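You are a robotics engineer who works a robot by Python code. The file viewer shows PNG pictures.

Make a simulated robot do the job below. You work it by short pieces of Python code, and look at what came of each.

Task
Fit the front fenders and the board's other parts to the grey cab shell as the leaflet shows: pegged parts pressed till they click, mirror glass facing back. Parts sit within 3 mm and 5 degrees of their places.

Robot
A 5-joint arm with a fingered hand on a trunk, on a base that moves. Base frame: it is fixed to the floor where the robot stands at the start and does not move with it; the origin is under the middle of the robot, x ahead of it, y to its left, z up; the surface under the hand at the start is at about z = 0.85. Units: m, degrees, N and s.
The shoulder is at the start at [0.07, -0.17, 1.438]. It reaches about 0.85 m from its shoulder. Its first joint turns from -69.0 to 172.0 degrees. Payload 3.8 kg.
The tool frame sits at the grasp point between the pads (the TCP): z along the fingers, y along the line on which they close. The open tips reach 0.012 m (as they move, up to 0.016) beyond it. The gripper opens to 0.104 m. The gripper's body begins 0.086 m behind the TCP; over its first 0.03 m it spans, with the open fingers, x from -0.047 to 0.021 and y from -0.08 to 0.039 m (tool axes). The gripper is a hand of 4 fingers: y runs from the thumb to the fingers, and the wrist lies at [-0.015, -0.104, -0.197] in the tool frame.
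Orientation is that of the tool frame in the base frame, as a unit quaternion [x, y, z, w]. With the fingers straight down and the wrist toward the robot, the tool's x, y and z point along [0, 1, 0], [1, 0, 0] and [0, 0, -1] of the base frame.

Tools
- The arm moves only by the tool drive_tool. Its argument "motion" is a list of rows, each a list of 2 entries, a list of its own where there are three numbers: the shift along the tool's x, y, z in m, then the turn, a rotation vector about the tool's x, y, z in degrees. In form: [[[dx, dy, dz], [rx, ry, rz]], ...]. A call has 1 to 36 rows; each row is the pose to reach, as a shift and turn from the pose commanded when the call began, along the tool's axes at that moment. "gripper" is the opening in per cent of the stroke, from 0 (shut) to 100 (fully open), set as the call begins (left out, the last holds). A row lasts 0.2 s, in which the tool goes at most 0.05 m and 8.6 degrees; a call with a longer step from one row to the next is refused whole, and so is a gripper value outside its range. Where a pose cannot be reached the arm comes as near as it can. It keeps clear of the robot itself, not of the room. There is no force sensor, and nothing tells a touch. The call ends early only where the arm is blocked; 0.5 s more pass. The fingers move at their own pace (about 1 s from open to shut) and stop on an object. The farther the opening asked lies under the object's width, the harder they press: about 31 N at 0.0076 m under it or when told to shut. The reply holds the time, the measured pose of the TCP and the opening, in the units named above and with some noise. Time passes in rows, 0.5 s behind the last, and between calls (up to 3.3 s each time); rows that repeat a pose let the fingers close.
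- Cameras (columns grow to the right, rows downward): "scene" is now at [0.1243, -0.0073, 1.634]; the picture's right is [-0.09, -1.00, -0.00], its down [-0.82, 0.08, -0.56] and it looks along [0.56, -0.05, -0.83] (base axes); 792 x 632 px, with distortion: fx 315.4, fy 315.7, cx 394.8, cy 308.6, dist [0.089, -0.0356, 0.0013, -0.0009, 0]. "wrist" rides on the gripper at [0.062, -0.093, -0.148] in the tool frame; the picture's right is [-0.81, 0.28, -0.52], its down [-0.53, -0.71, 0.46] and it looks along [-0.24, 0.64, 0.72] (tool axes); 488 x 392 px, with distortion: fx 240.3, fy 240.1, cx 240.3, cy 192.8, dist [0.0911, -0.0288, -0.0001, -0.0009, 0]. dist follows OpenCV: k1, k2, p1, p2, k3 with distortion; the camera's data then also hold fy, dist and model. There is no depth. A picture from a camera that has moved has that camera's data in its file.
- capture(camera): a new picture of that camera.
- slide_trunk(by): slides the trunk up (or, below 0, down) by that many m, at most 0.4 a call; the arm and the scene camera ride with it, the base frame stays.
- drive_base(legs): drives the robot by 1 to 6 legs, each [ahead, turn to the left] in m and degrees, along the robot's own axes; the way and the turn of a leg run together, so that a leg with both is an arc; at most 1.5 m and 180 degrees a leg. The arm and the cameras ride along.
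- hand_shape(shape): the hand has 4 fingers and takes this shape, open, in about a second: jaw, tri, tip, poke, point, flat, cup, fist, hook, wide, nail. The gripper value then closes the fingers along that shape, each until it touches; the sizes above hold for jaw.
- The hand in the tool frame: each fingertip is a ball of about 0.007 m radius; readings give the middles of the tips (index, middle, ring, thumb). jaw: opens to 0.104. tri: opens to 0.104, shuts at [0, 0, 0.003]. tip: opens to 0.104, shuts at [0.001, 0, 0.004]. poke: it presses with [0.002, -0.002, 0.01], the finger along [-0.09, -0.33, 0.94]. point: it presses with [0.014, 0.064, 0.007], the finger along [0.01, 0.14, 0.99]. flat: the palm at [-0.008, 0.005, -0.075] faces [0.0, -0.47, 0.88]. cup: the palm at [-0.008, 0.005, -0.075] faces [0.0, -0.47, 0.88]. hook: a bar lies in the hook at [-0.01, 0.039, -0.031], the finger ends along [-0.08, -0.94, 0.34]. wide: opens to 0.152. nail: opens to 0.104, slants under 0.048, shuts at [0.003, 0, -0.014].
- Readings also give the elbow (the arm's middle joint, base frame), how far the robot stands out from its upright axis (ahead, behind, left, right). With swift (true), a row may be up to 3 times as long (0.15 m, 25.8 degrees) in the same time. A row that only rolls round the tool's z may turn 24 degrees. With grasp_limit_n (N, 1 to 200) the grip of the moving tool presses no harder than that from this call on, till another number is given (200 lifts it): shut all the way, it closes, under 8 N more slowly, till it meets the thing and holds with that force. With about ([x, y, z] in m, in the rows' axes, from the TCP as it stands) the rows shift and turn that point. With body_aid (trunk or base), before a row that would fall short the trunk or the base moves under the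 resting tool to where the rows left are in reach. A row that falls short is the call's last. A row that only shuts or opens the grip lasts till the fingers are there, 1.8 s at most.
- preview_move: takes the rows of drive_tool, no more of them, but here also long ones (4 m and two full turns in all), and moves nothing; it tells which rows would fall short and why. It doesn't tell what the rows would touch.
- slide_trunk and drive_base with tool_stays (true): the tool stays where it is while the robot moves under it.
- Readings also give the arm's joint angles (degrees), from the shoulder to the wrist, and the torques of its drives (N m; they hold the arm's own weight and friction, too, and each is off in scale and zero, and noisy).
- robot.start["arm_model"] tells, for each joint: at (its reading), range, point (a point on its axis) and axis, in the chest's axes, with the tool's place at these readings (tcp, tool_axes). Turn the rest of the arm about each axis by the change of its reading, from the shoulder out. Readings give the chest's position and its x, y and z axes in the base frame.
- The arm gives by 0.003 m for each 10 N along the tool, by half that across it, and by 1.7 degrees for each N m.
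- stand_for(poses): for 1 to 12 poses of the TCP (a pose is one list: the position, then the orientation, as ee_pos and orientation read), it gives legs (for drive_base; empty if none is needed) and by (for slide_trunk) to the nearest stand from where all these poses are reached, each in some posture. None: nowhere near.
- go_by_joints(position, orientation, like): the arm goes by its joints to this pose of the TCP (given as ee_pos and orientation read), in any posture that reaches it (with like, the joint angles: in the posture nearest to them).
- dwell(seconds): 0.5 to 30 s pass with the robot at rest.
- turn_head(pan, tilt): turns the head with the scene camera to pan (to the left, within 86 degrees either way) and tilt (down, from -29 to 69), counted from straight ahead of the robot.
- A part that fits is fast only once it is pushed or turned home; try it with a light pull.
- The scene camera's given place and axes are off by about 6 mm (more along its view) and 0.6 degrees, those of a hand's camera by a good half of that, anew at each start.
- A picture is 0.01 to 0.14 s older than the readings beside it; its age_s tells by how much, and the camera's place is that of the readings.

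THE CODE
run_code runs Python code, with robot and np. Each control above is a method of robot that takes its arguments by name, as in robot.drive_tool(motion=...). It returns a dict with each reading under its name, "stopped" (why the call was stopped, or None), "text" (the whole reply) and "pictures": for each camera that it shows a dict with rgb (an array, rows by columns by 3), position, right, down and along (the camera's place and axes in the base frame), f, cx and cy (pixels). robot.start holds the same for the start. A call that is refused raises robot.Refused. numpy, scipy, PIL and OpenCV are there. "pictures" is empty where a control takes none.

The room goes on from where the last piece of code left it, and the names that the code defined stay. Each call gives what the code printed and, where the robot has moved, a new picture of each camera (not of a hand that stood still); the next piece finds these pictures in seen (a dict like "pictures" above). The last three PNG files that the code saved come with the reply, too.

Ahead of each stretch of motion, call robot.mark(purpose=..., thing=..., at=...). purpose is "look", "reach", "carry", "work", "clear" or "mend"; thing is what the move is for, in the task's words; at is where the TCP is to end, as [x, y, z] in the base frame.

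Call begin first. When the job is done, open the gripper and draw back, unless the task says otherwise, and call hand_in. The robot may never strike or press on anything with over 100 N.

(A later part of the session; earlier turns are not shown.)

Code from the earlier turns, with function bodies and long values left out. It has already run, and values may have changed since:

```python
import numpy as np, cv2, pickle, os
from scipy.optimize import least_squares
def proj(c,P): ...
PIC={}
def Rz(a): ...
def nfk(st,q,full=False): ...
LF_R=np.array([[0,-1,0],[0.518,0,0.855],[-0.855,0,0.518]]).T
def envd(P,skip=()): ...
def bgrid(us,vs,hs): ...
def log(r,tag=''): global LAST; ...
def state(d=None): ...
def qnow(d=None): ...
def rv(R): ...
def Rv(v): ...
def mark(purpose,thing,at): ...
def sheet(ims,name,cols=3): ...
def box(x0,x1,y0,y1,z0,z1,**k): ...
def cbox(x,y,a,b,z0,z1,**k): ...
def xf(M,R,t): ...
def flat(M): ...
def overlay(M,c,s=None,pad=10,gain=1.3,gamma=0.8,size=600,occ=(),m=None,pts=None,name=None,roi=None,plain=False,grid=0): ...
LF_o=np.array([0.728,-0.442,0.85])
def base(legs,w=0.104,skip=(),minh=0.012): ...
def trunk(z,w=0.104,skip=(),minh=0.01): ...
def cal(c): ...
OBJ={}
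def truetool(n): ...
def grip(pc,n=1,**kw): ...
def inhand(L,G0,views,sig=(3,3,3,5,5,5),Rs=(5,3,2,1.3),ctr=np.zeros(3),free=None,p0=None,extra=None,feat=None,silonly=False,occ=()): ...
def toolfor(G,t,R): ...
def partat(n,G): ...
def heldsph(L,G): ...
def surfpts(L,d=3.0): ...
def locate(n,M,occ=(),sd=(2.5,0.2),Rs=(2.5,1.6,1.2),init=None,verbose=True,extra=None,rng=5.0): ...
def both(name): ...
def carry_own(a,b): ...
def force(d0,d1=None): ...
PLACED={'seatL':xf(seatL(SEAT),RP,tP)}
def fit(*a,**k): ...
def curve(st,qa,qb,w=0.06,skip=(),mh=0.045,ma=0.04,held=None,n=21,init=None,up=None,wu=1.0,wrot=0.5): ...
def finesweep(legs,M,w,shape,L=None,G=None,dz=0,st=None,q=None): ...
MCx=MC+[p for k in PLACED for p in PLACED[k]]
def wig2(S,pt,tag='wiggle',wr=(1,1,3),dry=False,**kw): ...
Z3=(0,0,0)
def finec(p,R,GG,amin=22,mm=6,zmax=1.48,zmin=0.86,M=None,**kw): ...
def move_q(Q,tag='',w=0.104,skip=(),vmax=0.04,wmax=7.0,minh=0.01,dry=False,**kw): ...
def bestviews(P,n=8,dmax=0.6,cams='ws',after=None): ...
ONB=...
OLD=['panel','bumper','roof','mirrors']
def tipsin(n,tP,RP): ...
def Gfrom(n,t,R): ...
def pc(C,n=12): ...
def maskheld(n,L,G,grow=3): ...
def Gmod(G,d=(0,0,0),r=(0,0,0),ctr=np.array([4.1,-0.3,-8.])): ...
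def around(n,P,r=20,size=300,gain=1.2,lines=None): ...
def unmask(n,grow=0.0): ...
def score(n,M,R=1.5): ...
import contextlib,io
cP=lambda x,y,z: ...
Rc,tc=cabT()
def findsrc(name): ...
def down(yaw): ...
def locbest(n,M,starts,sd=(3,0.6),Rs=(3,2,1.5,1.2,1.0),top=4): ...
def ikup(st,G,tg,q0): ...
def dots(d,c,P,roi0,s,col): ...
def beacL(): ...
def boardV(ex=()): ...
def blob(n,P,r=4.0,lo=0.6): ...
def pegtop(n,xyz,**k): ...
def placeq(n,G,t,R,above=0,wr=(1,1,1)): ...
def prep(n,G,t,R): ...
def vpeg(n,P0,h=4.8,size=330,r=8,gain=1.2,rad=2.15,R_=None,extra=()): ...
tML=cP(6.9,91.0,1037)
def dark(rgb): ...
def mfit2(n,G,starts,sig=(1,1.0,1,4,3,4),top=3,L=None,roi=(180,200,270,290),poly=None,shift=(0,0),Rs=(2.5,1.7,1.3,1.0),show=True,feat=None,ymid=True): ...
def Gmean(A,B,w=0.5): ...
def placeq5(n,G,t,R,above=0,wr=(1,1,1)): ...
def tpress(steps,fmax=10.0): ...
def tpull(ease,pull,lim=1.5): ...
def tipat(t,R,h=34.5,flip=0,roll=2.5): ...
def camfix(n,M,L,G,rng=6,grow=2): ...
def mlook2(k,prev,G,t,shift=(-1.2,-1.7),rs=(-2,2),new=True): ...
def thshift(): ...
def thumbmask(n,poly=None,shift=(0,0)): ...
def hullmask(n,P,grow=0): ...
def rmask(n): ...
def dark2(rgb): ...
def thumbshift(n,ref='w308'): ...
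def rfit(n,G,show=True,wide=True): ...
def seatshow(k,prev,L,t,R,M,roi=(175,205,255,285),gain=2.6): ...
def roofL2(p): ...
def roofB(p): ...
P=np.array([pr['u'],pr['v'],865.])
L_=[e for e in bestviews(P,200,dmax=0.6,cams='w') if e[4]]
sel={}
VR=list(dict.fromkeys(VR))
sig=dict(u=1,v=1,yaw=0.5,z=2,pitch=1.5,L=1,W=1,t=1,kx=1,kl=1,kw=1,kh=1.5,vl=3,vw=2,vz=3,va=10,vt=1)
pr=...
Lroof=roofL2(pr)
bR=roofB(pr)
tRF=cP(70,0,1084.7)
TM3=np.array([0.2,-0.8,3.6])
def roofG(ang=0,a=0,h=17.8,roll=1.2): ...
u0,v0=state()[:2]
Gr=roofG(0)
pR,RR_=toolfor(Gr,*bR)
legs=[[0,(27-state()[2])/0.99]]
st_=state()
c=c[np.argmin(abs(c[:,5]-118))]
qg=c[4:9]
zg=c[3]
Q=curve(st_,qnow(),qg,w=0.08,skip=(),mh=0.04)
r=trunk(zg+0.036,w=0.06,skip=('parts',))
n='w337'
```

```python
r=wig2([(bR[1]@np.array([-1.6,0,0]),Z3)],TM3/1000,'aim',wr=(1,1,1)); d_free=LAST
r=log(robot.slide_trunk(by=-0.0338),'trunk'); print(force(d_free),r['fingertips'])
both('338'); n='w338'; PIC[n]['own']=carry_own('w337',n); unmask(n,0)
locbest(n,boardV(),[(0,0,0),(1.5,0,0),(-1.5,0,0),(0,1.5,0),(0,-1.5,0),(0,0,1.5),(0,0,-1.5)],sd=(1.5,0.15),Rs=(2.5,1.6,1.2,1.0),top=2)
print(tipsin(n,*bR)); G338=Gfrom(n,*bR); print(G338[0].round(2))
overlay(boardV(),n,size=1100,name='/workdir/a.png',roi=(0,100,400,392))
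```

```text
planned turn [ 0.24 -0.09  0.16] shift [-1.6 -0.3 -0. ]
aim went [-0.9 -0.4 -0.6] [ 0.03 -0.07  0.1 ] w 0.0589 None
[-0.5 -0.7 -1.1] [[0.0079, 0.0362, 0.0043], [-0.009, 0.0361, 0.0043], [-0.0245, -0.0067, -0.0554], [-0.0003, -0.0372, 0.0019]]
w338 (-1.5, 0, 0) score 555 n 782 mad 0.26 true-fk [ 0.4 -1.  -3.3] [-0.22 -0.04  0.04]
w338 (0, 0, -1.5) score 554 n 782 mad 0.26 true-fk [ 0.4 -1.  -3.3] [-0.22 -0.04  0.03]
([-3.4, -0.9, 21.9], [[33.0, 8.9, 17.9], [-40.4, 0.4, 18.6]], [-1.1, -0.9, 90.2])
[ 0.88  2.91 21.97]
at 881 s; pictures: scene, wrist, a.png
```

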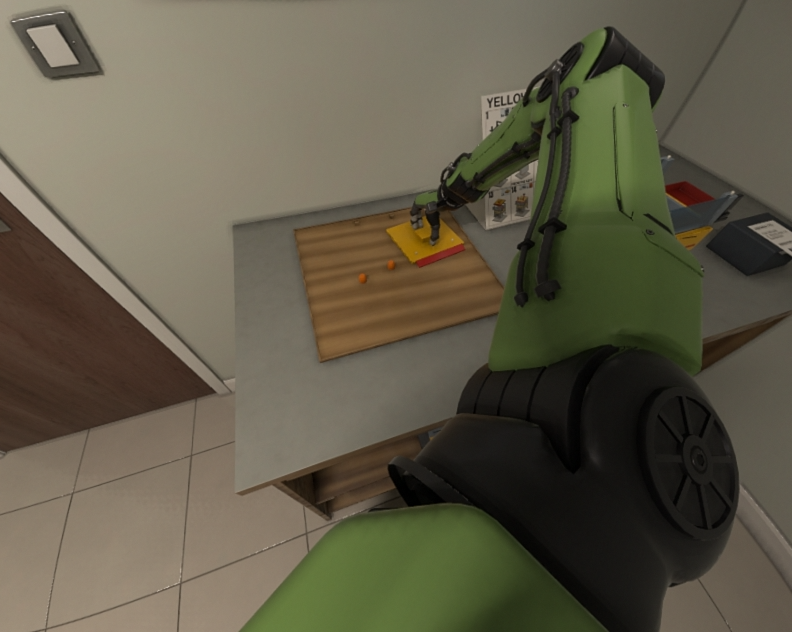

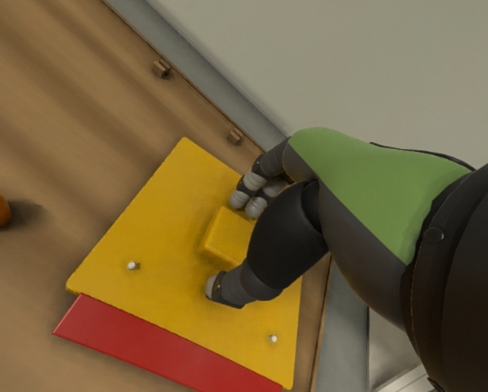

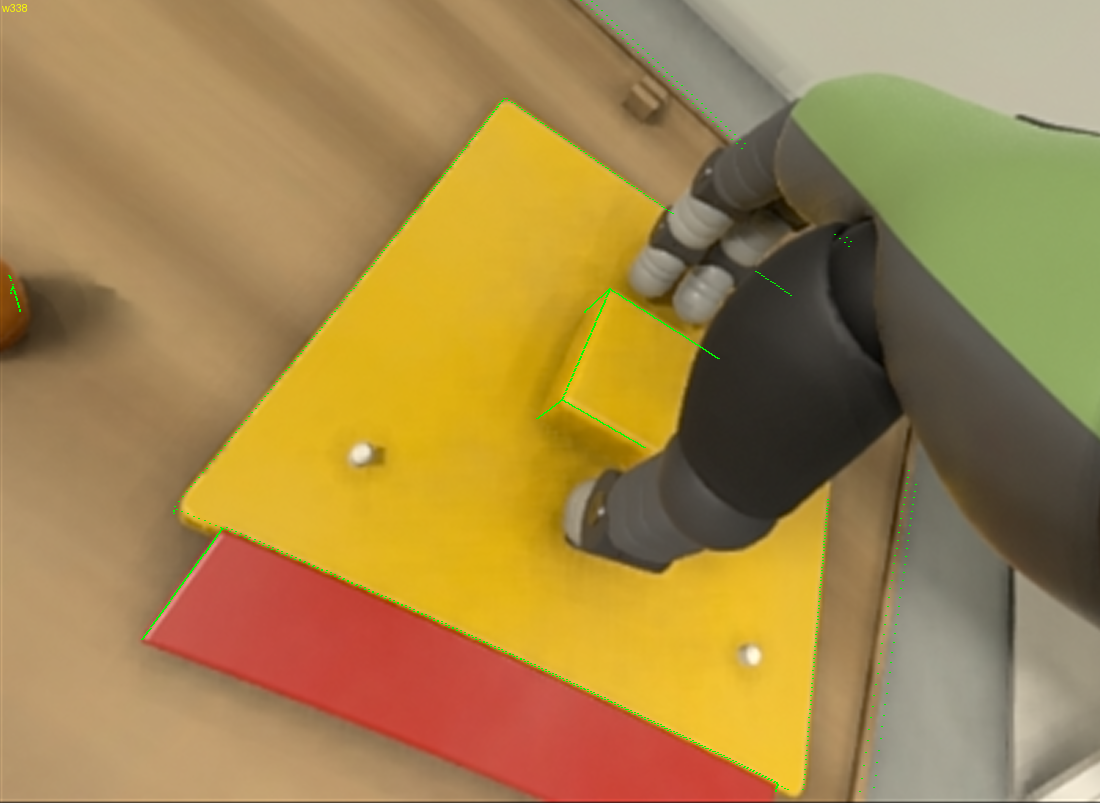

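```python
r=grip(0,1,grasp_limit_n=5); r=grip(0,1,grasp_limit_n=15)
mark('carry','roof',toolfor(G338,tRF,Rc)[0]); d_free=LAST
r=log(robot.slide_trunk(by=0.03),'trunk'); print(force(d_free),r['fingertips']); ONB.pop('roof',None)
def yel(rgb):
    I=rgb.astype(np.float32); s=I.sum(2,keepdims=True)+60; return np.concatenate([(I[...,1:2]-I[...,2:3])/s*400,(I[...,0:1]-I[...,1:2])/s*400,I[...,1:2]*0.5],2)
def rfit2(n,G,starts=(((0,0,0),(0,0,0)),),sig=(1.5,1.5,1.5,2,2,2),feat=None,Rs=(4,2.5,1.6,1.2),show=True,top=2):
    unmask(n,3); out=[]
    for d,r_ in starts:
        with contextlib.redirect_stdout(io.StringIO()): G3=inhand(Lroof,Gmod(G,d,r_,ctr=TM3),[n],sig=sig,Rs=Rs,ctr=TM3,feat=feat)
        out.append((score(n,xf(Lroof,*partat(n,G3)[::-1])),G3))
    out.sort(key=lambda x:-x[0][0])
    for s,G3 in out[:top]: print('score %.0f n %d mad %.2f'%s,G3[0].round(2),rv(G3[1]@G338[1].T).round(2),'tips',tipsin(n,*partat(n,G3))[1])
    G3=out[0][1]
    if show: overlay(xf(Lroof,*partat(n,G3)[::-1]),n,size=1100,name='/workdir/a.png',roi=(0,100,400,392))
    return G3
rfit2('w338',G338,show=False)
both('339'); n='w339'; PIC[n]['own']=carry_own('w338',n)
G339=rfit2(n,G338,[((0,0,0),(rx,ry,0)) for rx in (-2,0,2) for ry in (-2,0,2)])
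```

```text
grip None 0.0383 [[0.0081, 0.0247, 0.0037], [-0.0085, 0.0251, 0.0038], [-0.0245, -0.0067, -0.0554], [0.0003, -0.0284, 0.0038]]
grip None 0.0342 [[0.0083, 0.0224, 0.0036], [-0.0093, 0.0229, 0.0032], [-0.0251, -0.0047, -0.0656], [-0.0003, -0.0263, 0.003]]
[-1.  -0.7  4.4] [[0.0086, 0.0227, 0.0045], [-0.0093, 0.0229, 0.0032], [-0.0248, -0.0047, -0.0658], [-0.0003, -0.0263, 0.003]]
score 599 n 831 mad 0.25 [ 0.87  2.92 21.97] [0.03 0.06 0.02] tips [[32.9, 8.9, 17.9], [-40.5, 0.4, 18.6]]
score 565 n 773 mad 0.25 [ 0.97  1.82 21.61] [-0.46 -0.23 -0.34] tips [[20.7, 9.3, 16.9], [-28.3, 0.4, 17.7]]
score 565 n 774 mad 0.26 [ 0.97  1.83 21.62] [-0.47 -0.25 -0.34] tips [[20.7, 9.3, 16.9], [-28.3, 0.4, 17.7]]
at 885 s; pictures: scene, wrist, a.png
```

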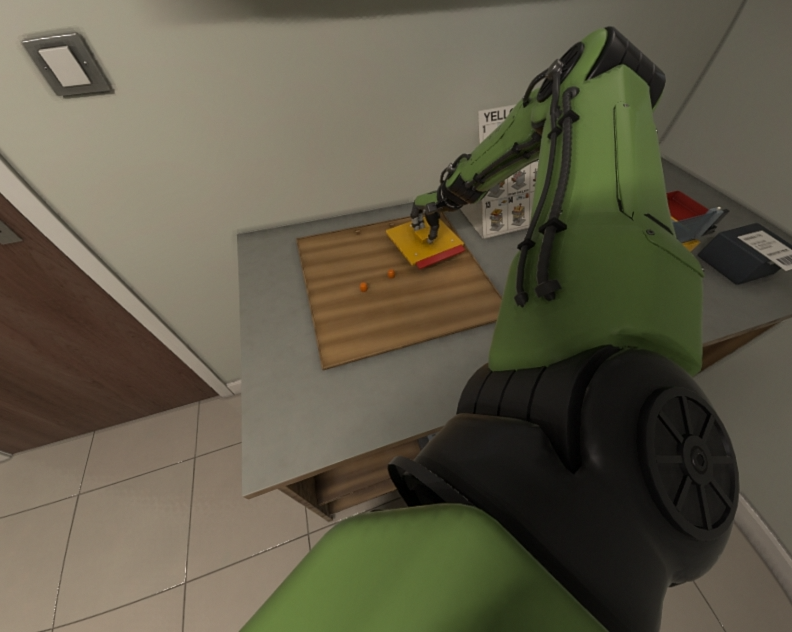

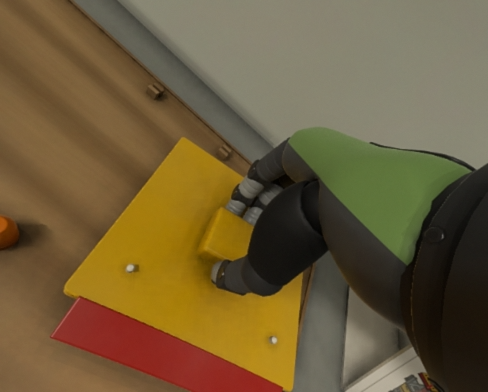

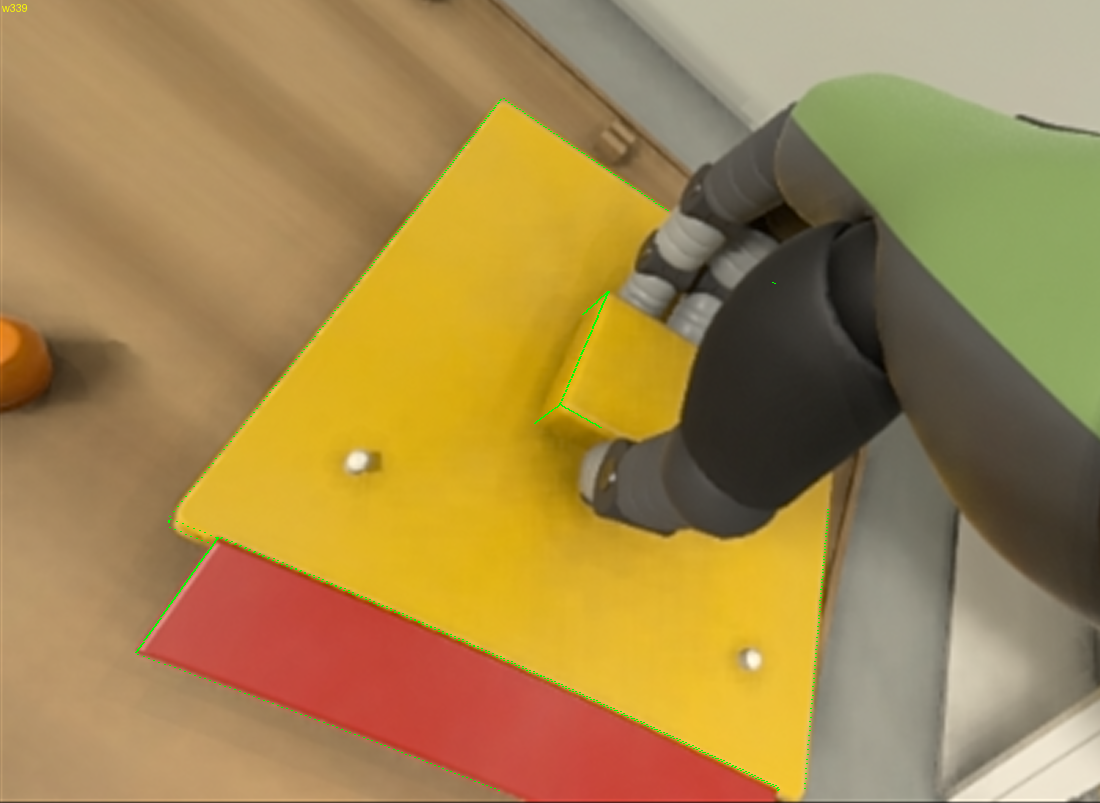

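```python
p,R=toolfor(G339,tRF,Rc); st_=state(); c=finec(p,R,bgrid([min(st_[0],0.0249)],[st_[1]],[-9.]),hc=-0.06); pc(c); c=c[np.argmin(abs(c[:,5]-122))]; qP=c[4:9]; zP=c[3]
r=trunk(zP+0.045,w=0.04,skip=('parts',)); st_=state()
Hs=heldsph(Lroof,G339); print(Hs.shape)
Q=curve(st_,qnow(),qP,w=0.04,skip=(),mh=0.04,held=Hs,up=G339[1][:,2])
SP=(surfpts(Lroof,10)@G339[1].T+G339[0])/1000
def partclear(S,QQ):
    P,R=nfk(S,QQ); W=P[:,None]+np.einsum('nij,kj->nki',R,SP); return envd(W,('cab',)).min()
print('roof clearance on the arm move',partclear(np.broadcast_to(st_,(len(Q),4)),np.array(Q)))
hs=np.linspace(st_[2],-12,40); S=np.array([[st_[0],st_[1],h,st_[3]] for h in hs]); cl=partclear(S,np.tile(qP,(40,1))); print('on the turn',cl); assert cl>0.025
legs=[[0,(-9-st_[2])/0.99]]; assert finesweep([[0,legs[0][1]-3]],MCx,40,'tri',Lroof,G339,q=qP)>20
r=move_q(Q,'carry roof',w=0.04,vmax=0.03); assert not r['stopped']
r=base(legs,w=0.04,skip=('cab',)); assert not r['stopped']
both('340'); n='w340'; PIC[n]['own']=carry_own('w320',n)
G340=rfit2(n,G339,[((0,0,0),(rx,ry,0)) for rx in (-1.5,1.5) for ry in (-1.5,1.5)],show=False); print(LAST['fingertips'])
camfix(n,MCx,Lroof,G340,rng=7); prep(n,G340,tRF,Rc); placeq(n,G340,tRF,Rc,0)
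overlay(MCx+xf(Lroof,*partat(n,G340)[::-1]),n,size=1200,name='/workdir/a.png',roi=(0,100,400,392))
```

```text
u 0.02 v 0.02 h  -9 z 1.346 q [-49. 123.  69.  28. 117.] sens [-2.3  1.6  1.6] arm 0.070
trunk None [ 0.0247  0.0185 27.5215  1.391 ]
(24, 4)
most lean of the held part 1.0
roof clearance on the arm move 0.09891897962691842
on the turn 0.09891897962691842
fine sweep {'part': 39.5}
[6] rows {'hand': 0.113, 'at': 0.0, 'arm': 0.07, 'self': 0.272, 'qm': 7.5} every row is in reach
t 888.9 stop None | st [ 0.0244  0.0188 27.5215  1.391 ] q [-49.1 123.2  68.1  28.  116.7] 
  tcp [ 0.7635 -0.2     1.1515] y [0.8097 0.5867 0.0126] z [ 0.0103  0.0074 -0.9999] w 0.0336 tri
{'hand': 0.122, 'arm': 0.074, 'umax': 0.024, 'end': array([ 0.0244,  0.0188, -9.3689,  1.391 ])}
base None [ 0.0243  0.0187 -9.4188  1.391 ]
score 569 n 792 mad 0.33 [ 1.31  2.02 21.67] [ 0.27  1.4  -0.63] tips [[21.0, 10.4, 17.5], [-28.7, 0.8, 17.4]]
score 568 n 790 mad 0.33 [ 1.31  2.03 21.68] [ 0.25  1.38 -0.63] tips [[21.0, 10.4, 17.5], [-28.7, 0.8, 17.4]]
[[0.0097, 0.0233, 0.004], [-0.0075, 0.0225, 0.0034], [-0.0252, -0.0034, -0.0658], [-0.0003, -0.0263, 0.003]]
w340 score 313 n 525 mad 0.43 true-fk [-1.2  1.  -1.9] [ 0.41 -0.17 -0.37] [312, 285, 284, 284, 268, 162, 139]
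w340 part off place [-6.12 -3.46 43.7 ] rot [ 1.96  0.56 -0.44]
q [-49.07 123.83  70.17  24.55 115.88] dq [ 0.03  0.63  2.07 -3.45 -0.92] trunk 1.3504 now 1.3910
at 892 s; pictures: scene, wrist, a.png
```

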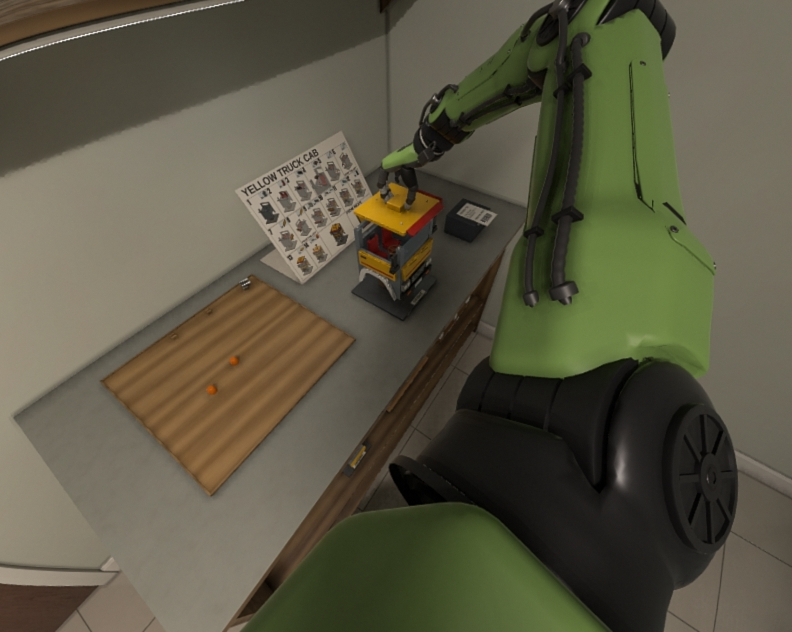

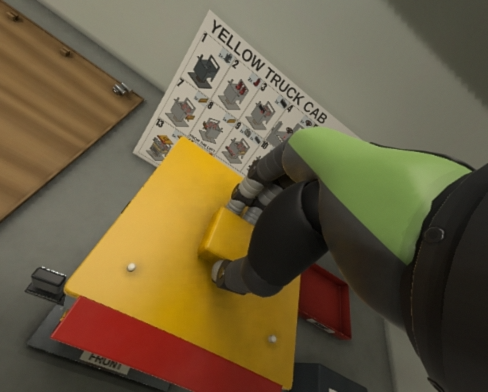

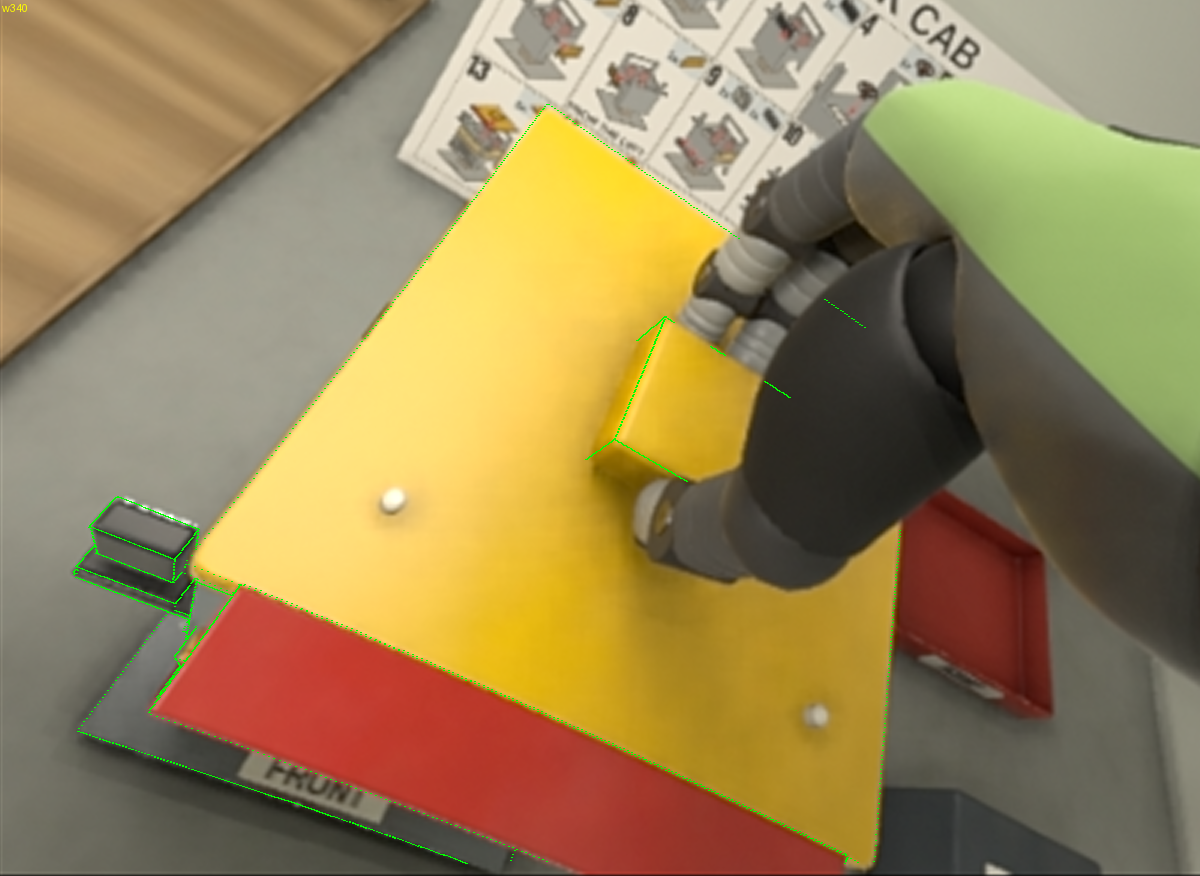

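```python
q_,z_=placeq('w340',G340,tRF,Rc,0)
r=move_q([q_],'aim',w=0.04,skip=('cab','parts'),vmax=0.005); assert not r['stopped']
r=log(robot.slide_trunk(by=float(z_+0.011-state()[3])),'trunk'); d_free=LAST
both('341'); n='w341'; PIC[n]['own']=carry_own('w340',n)
G341=rfit2(n,G340,[((0,0,0),(rx,ry,0)) for rx in (-1,1) for ry in (-1,1)],show=False); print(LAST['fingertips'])
print(findsrc('track')); print(findsrc('adj')); print(findsrc('cal')); print(findsrc('carry_own')); print(findsrc('both'))
print([e for e in bestviews(tML+[0,0,25],400) if int(e[1][1:].split('_')[0] or 0)>314][:12] )
```

```text
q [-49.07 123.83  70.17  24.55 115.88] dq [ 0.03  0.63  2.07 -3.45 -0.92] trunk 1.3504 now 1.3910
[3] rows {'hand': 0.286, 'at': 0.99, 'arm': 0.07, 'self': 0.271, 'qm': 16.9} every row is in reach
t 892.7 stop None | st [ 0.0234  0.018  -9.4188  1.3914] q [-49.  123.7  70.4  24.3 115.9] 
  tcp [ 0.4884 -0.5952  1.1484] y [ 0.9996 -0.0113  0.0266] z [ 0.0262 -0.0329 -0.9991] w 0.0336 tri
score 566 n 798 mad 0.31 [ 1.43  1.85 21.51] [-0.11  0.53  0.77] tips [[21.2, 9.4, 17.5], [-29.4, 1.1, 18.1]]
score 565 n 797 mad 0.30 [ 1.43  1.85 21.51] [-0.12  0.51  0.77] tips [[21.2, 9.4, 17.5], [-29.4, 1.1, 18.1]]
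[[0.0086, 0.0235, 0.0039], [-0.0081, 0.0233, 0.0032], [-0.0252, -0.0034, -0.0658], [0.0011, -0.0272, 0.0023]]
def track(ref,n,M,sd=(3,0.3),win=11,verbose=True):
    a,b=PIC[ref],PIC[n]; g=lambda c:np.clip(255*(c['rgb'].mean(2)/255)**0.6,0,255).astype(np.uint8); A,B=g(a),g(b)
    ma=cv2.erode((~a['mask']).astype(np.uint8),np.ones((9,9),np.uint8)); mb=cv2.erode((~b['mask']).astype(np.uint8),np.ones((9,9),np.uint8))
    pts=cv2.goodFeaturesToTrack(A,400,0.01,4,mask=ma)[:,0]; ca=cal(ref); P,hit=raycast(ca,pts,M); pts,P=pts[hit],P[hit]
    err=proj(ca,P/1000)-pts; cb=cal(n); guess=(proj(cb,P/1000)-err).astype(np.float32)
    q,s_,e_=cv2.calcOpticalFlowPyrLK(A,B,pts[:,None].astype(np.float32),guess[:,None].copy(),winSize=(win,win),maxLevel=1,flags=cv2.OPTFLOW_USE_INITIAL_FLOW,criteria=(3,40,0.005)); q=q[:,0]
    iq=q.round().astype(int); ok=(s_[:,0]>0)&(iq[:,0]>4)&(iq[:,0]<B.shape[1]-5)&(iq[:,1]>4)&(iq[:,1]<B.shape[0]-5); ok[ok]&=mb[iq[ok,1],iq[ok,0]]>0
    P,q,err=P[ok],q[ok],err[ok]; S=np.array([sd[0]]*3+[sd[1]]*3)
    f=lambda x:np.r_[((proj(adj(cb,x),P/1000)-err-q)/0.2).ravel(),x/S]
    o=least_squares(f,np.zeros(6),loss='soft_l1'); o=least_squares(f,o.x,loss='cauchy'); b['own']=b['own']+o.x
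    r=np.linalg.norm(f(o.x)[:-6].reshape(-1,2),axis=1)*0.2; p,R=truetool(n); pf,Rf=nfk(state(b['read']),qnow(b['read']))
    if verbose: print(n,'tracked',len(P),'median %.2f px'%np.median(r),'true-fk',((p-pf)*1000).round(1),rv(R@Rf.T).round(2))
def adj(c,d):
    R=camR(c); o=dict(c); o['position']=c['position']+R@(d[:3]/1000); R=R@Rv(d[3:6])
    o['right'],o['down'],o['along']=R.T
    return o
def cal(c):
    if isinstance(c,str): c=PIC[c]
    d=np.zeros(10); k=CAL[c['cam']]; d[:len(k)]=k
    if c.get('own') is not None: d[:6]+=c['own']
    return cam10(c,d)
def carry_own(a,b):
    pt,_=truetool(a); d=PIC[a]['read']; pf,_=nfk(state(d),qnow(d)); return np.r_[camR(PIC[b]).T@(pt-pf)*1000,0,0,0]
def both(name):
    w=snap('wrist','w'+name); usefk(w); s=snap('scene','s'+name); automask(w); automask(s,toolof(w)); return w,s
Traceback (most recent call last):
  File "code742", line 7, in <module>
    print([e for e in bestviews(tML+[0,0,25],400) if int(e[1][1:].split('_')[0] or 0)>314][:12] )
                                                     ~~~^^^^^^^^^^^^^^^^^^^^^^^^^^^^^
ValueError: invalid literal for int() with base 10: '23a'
at 894 s; pictures: scene, wrist
```

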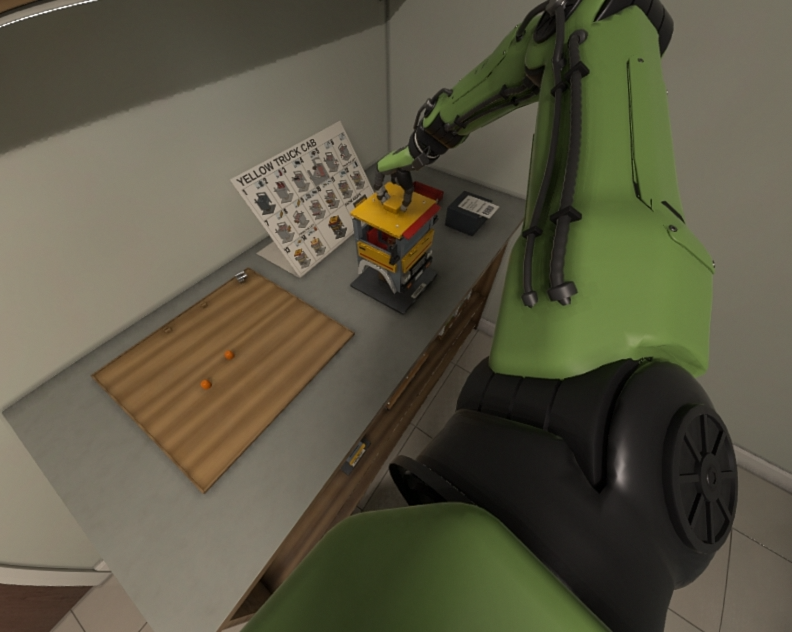

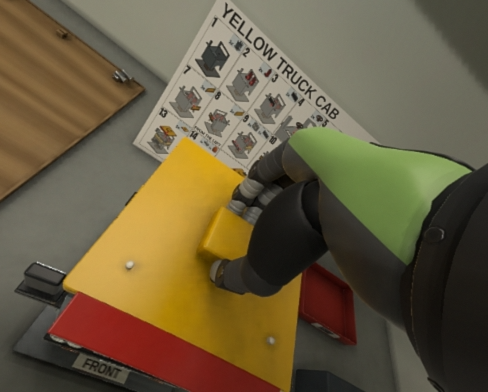

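```python
from scipy.ndimage import map_coordinates
def patches(ref,n,o,ex,ey,xs,ys,half=12.,k=15,occ=None):
    """plane points (mm) and the pixels in picture n where the reference's texture is found"""
    ca,cb=cal(ref),cal(n); A=np.sqrt(ca['rgb'].astype(float).mean(2)); B=np.sqrt(cb['rgb'].astype(float).mean(2)); g=np.linspace(-half,half,k); GX,GY=[a.ravel() for a in np.meshgrid(g,g)]; out=[]
    def smp(I,c,P,mask):
        uv=proj(c,P/1000); H,W=I.shape
        if uv.min()<3 or uv[:,0].max()>W-4 or uv[:,1].max()>H-4 or mask[uv[:,1].round().astype(int),uv[:,0].round().astype(int)].any(): return None
        v=map_coordinates(I,[uv[:,1]+PXO,uv[:,0]+PXO],order=1); return v-v.mean()
    for x in xs:
        for y in ys:
            P=o+x*ex+y*ey; Pg=P+GX[:,None]*ex+GY[:,None]*ey; a=smp(A,ca,Pg,patches.mask[ref])
            if a is None or a.std()<0.35: continue
            gx,gy=np.gradient(a.reshape(k,k)); ev=np.linalg.eigvalsh(np.cov(gx.ravel(),gy.ravel()))
            if ev[0]<0.2*ev[1]: continue
            def f(s):
                b=smp(B,cb,Pg+s[0]*ex+s[1]*ey,patches.mask[n]); return np.full(k*k,9.) if b is None else b/(b.std()+1e-6)-a/a.std()
            if f(np.zeros(2))[0]==9.: continue
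            r_=least_squares(f,np.zeros(2),diff_step=None,x_scale=1.,max_nfev=15,jac=lambda s:np.stack([(f(s+0.3*e)-f(s-0.3*e))/0.6 for e in np.eye(2)],1))
            if np.mean(r_.fun**2)<0.16 and np.abs(r_.x).max()<6: out.append(np.r_[P,proj(cb,(P+r_.x[0]*ex+r_.x[1]*ey)[None]/1000)[0]])
    return np.array(out).reshape(-1,5)
PXO=0.0; patches.mask={}
def leafmask(n,L=None,G=None):
    unmask(n,4)
    if L is not None: maskheld(n,L,G,grow=3)
    m=PIC[n]['mask'].copy(); m|=hullmask(n,np.array([cP(x,y,z) for x in (0,140) for y in (-104,104) for z in (905,1090)]),1)>0 if L is None else m; patches.mask[n]=m
REFS=['w290','w309','w321']
for k in REFS: leafmask(k)
def camleaf(n,G,L=None,refs=REFS,M=None,sd=(2.5,0.25),wl=0.35):
    L=Lroof if L is None else L; M=MCx if M is None else M
    for it in range(2):
        leafmask(n,L,G); D_=np.concatenate([patches(k,n,LF_o*1000,LF_R[:,0],LF_R[:,1],np.arange(15,440,20.),np.arange(15,300,20.)) for k in refs])
        ex=lambda p,cs_: (lambda e:(e/np.sqrt(1+(e/0.4)**2)/wl).ravel())(proj(cs_[0],D_[:,:3]/1000)-D_[:,3:])
        unmask(n,0); maskheld(n,L,G,grow=2); o0=PIC[n]['own'].copy()
        fit(lambda p:M,{}, {},[n],Rs=(2.5,1.6,1.2) if it==0 else (1.5,1.1),own=np.array([sd[0]]*3+[sd[1]]*3),extra=ex); PIC[n]['own']=o0+fit.own[0]
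    e=proj(cal(n),D_[:,:3]/1000)-D_[:,3:]; p,R=truetool(n); pf,Rf=nfk(state(PIC[n]['read']),qnow(PIC[n]['read']))
    print(n,len(D_),'patches, median %.2f px'%np.median(np.linalg.norm(e,axis=1)),'edges %.0f n %d mad %.2f'%score(n,M),'true-fk',((p-pf)*1000).round(1),rv(R@Rf.T).round(2))
n='w341'; PIC[n]['own']=carry_own('w340',n); camfix(n,MCx,Lroof,G341,rng=4); prep(n,G341,tRF,Rc); o_=PIC[n]['own'].copy()
MCn=[m for m in MCx if not any(m is x for x in PLACED['mirrorL'])]
for refs in (['w290'],['w309'],['w321'],REFS):
    PIC[n]['own']=o_.copy(); camleaf(n,G341,refs=refs); prep(n,G341,tRF,Rc)
o2=PIC[n]['own'].copy(); camleaf(n,G341,M=MCn); print('without the mirror:'); prep(n,G341,tRF,Rc); PIC[n]['own']=o2
sheet([overlay(MCx,n,size=900,roi=(0,245,150,392),gain=1.8),overlay(MCx,n,size=900,roi=(0,245,150,392),gain=1.8,plain=True)],'/workdir/a.png',2)
# scene camera: cab first, then the roof
s='s341'; t,R=partat(n,G341); PIC[s]['own']=np.zeros(6)
Mr=xf(Lroof,R,t); fit(lambda p:MCx+xf(Lroof,R,t+Rc@np.array([p['x'],p['y'],p['z']])),dict(x=0.,y=0.,z=0.),dict(x=3,y=3,z=0.7),[s],Rs=(3,2,1.4,1.0),own=np.array([4.]*3+[0.4]*3),loud=True); PIC[s]['own']=fit.own[0]
overlay(MCx+Mr,s,size=900,name='/workdir/b.png',roi=(340,170,460,310))
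```

```text
w341 score 386 n 720 mad 0.47 true-fk [-0.2  1.8 -0.9] [ 0.35 -0.22 -0.25] [382, 367, 360, 360, 321, 190, 167]
w341 part off place [ 0.53  1.22 11.33] rot [-0.89 -0.42 -1.36]

   w341:n482/0.62
   own w341 [-0.91 -0.01 -0.44 -0.18  0.38  0.22]

   w341:n481/0.59
   own w341 [-0.77 -0.53 -0.12 -0.07  0.18 -0.19]
w341 102 patches, median 0.12 px edges 335 n 712 mad 0.59 true-fk [-0.9  1.8 -0.5] [-0.09 -0.32 -0.67]
w341 part off place [-0.09  1.02 11.72] rot [-1.32 -0.52 -1.78]

   w341:n479/0.56
   own w341 [-1.34  0.39  0.49 -0.23  0.35  0.33]

   w341:n483/0.63
   own w341 [-1.4  -0.71  0.02 -0.12  0.28 -0.27]
w341 100 patches, median 0.17 px edges 323 n 714 mad 0.61 true-fk [-0.8  1.9 -1.9] [-0.14 -0.3  -0.78]
w341 part off place [ 0.01  1.12 10.32] rot [-1.38 -0.5  -1.88]

   w341:n483/0.52
   own w341 [-0.91  0.16  0.19 -0.17  0.26  0.21]

   w341:n483/0.60
   own w341 [-0.29 -0.15  0.02 -0.02  0.05 -0.05]
w341 94 patches, median 0.32 px edges 346 n 710 mad 0.61 true-fk [-0.6  1.7 -1.4] [ 0.18 -0.28 -0.62]
w341 part off place [ 0.1   1.01 10.82] rot [-1.05 -0.48 -1.72]

   w341:n487/0.61
   own w341 [-1.92 -0.64 -0.41 -0.28  0.58 -0.03]

   w341:n491/0.56
   own w341 [-0.15 -0.08 -0.01 -0.01  0.03 -0.03]
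w341 296 patches, median 0.42 px edges 342 n 713 mad 0.57 true-fk [-0.8  2.  -0.7] [-0.2  -0.29 -0.65]
w341 part off place [-0.01  1.12 11.59] rot [-1.43 -0.5  -1.75]

   w341:n411/0.52
   own w341 [ 0.73 -0.86  0.07 -0.09 -0.07 -0.05]

   w341:n401/0.50
   own w341 [ 0.03 -0.04  0.01 -0.   -0.    0.  ]
w341 296 patches, median 0.43 px edges 306 n 613 mad 0.52 true-fk [-0.2  1.8 -0.1] [-0.2  -0.17 -0.63]
without the mirror:
w341 part off place [ 0.53  1.01 12.14] rot [-1.43 -0.37 -1.74]
Traceback (most recent call last):
  File "code743", line 45, in <module>
    Mr=xf(Lroof,R,t); fit(lambda p:MCx+xf(Lroof,R,t+Rc@np.array([p['x'],p['y'],p['z']])),dict(x=0.,y=0.,z=0.),dict(x=3,y=3,z=0.7),[s],Rs=(3,2,1.4,1.0),own=np.array([4.]*3+[0.4]*3),loud=True); PIC[s]['own']=fit.own[0]
                      ~~~^^^^^^^^^^^^^^^^^^^^^^^^^^^^^^^^^^^^^^^^^^^^^^^^^^^^^^^^^^^^^^^^^^^^^^^^^^^^^^^^^^^^^^^^^^^^^^^^^^^^^^^^^^^^^^^^^^^^^^^^^^^^^^^^^^^^^^^^^^^^^^^^^^^^^^^^^^^^^^^^^^^^^
TypeError: fit() got an unexpected keyword argument 'loud'
at 894 s; pictures: a.png
```

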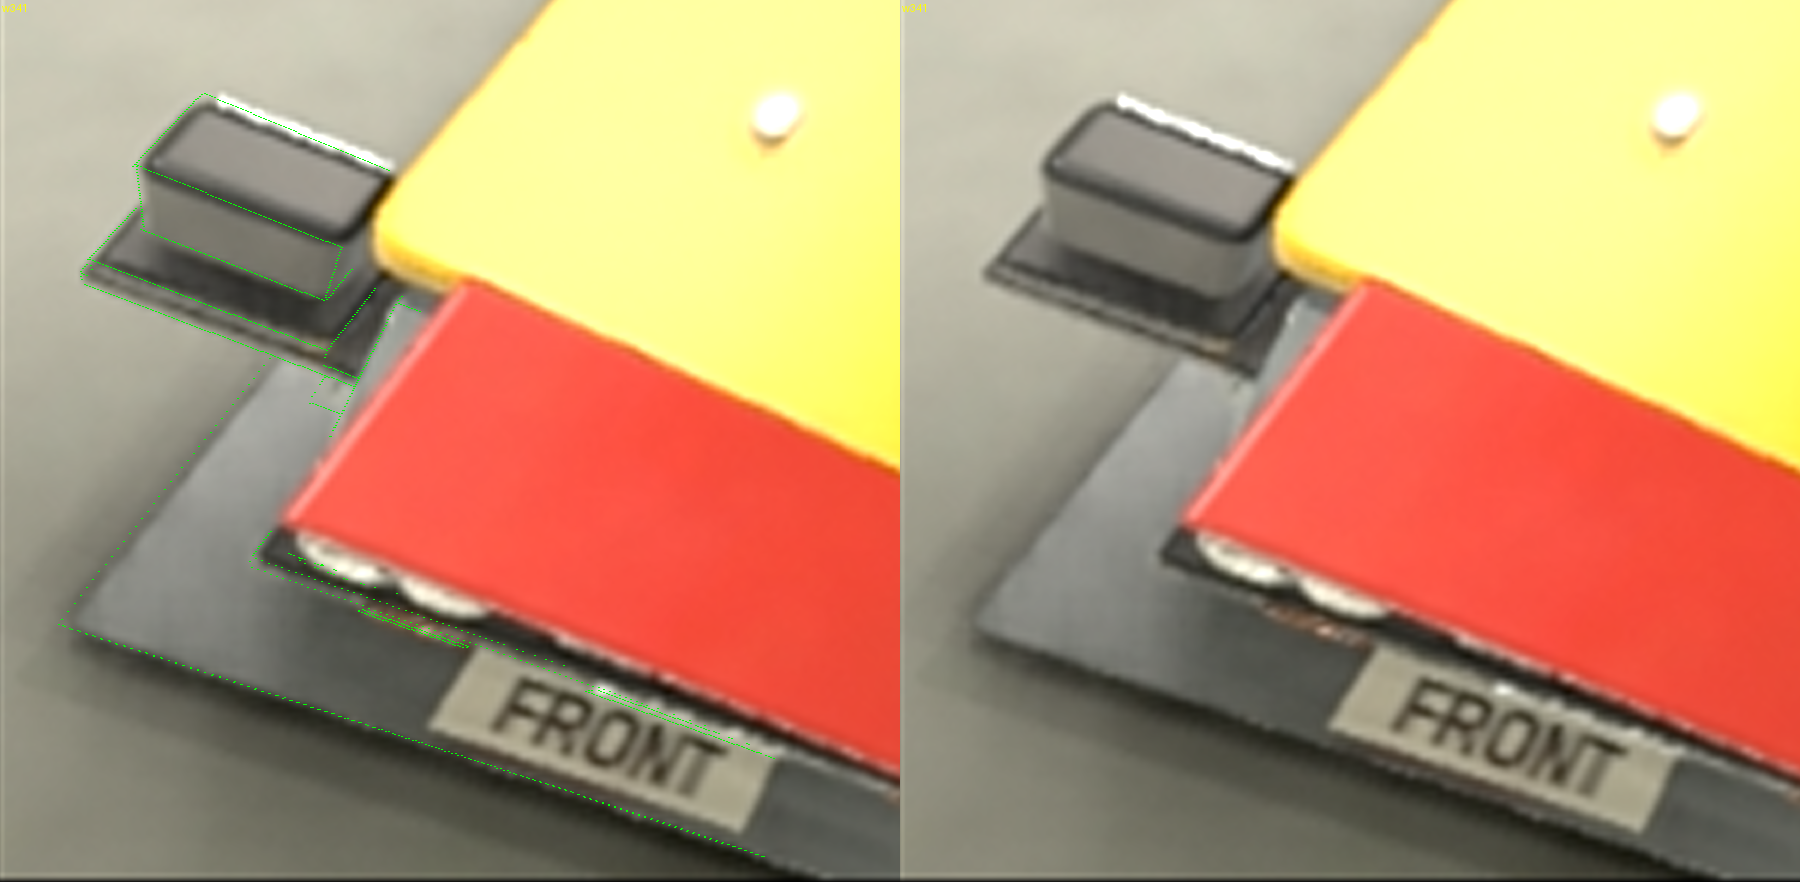

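```python
def rlook(k,prev,G,new=True,show=True):
    n='w'+k
    if new: both(k)
    PIC[n]['own']=carry_own(prev,n)
    G2=rfit2(n,G,[((0,0,0),(rx,ry,0)) for rx,ry in ((0,0),(1.2,1.2),(-1.2,-1.2))],show=False,top=1)
    with contextlib.redirect_stdout(io.StringIO()) as o: camleaf(n,G2,refs=['w290','w309'],M=MCv)
    print(o.getvalue().strip().split('\n')[-1]); d,e=prep(n,G2,tRF,Rc); t,R=partat(n,G2)
    PG=np.array([(7.6-70,70.2,0),(7.6-70,-70.2,0),(63.6,66.9,0),(63.6,-66.9,0)]); print('holes off pegs FL FR RL RR',(((t+PG@R.T)-(tRF+PG@Rc.T))@Rc).round(1).tolist()); print(LAST['fingertips'],'force',force(d_free))
    if show: sheet([overlay(MCv+xf(Lroof,R,t),n,size=800,roi=(0,235,150,392),gain=1.6),around('s'+k,cP(40,40,1070),r=45,size=800,gain=1.3)],'/workdir/a.png',2)
    return n,G2
MCv=[m for m in MCx if flat([m])[0][:,2].max()>880]
mark('work','roof',toolfor(G341,tRF,Rc)[0])
n,G341=rlook('341','w340',G341,new=False,show=False)
q_,z_=placeq(n,G341,tRF,Rc,0); dz_=state()[3]-z_; print('after the arm move the roof will be',dz_*1000)
assert dz_>0.0075
r=move_q([q_],'aim',w=0.04,skip=('cab','parts'),vmax=0.003,wmax=1.5); assert not r['stopped']
r=log(robot.slide_trunk(by=float(0.007-dz_)),'trunk'); d_free=LAST
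n,G342=rlook('342','w341',G341)
```

```text
score 564 n 794 mad 0.32 [ 1.43  1.85 21.51] [-0.12  0.51  0.78] tips [[21.2, 9.4, 17.5], [-29.4, 1.1, 18.1]]
w341 202 patches, median 0.27 px edges 87 n 245 mad 0.70 true-fk [-1.9  1.3  2.9] [-0.15  0.12 -0.57]
w341 part off place [-1.24  0.48 15.13] rot [-1.41 -0.1  -1.67]
holes off pegs FL FR RL RR [[0.8, 2.3, 13.3], [-3.3, 2.4, 16.7], [0.7, -1.4, 13.6], [-3.2, -1.3, 16.9]]
[[0.0086, 0.0235, 0.0039], [-0.0081, 0.0233, 0.0032], [-0.0252, -0.0034, -0.0658], [0.0011, -0.0272, 0.0023]] force [0. 0. 0.]
q [-47.98 124.22  67.66  29.62 115.97] dq [ 1.12  0.32 -2.74  5.32 -0.03] trunk 1.3279 now 1.3613
after the arm move the roof will be 33.36064279515871
[8] rows {'hand': 0.258, 'at': 0.0, 'arm': 0.07, 'self': 0.27, 'qm': 16.9} every row is in reach
t 895.8 stop None | st [ 0.024   0.0175 -9.4245  1.3613] q [-48.  124.2  67.5  29.8 116.1] 
  tcp [ 0.4908 -0.5973  1.1386] y [0.9996 0.0167 0.0219] z [ 0.022  -0.0061 -0.9997] w 0.0338 tri
score 464 n 781 mad 0.38 [ 1.    1.82 21.16] [ 0.08  0.45 -1.26] tips [[20.1, 8.3, 16.9], [-29.0, -0.0, 16.1]]
w342 199 patches, median 0.32 px edges 92 n 243 mad 0.70 true-fk [-2.9  1.2 -0.1] [-0.2  -0.52 -0.71]
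w342 part off place [-1.52 -0.84  5.69] rot [-0.25 -0.37  1.75]
holes off pegs FL FR RL RR [[-3.6, -2.8, 5.0], [0.7, -2.7, 5.6], [-3.6, 1.1, 5.8], [0.5, 1.1, 6.4]]
[[0.0078, 0.0221, 0.0042], [-0.0092, 0.0226, 0.0041], [-0.0252, -0.0034, -0.0658], [-0.0014, -0.0269, 0.0039]] force [0. 0. 0.]
at 897 s; pictures: scene, wrist, a.png
```

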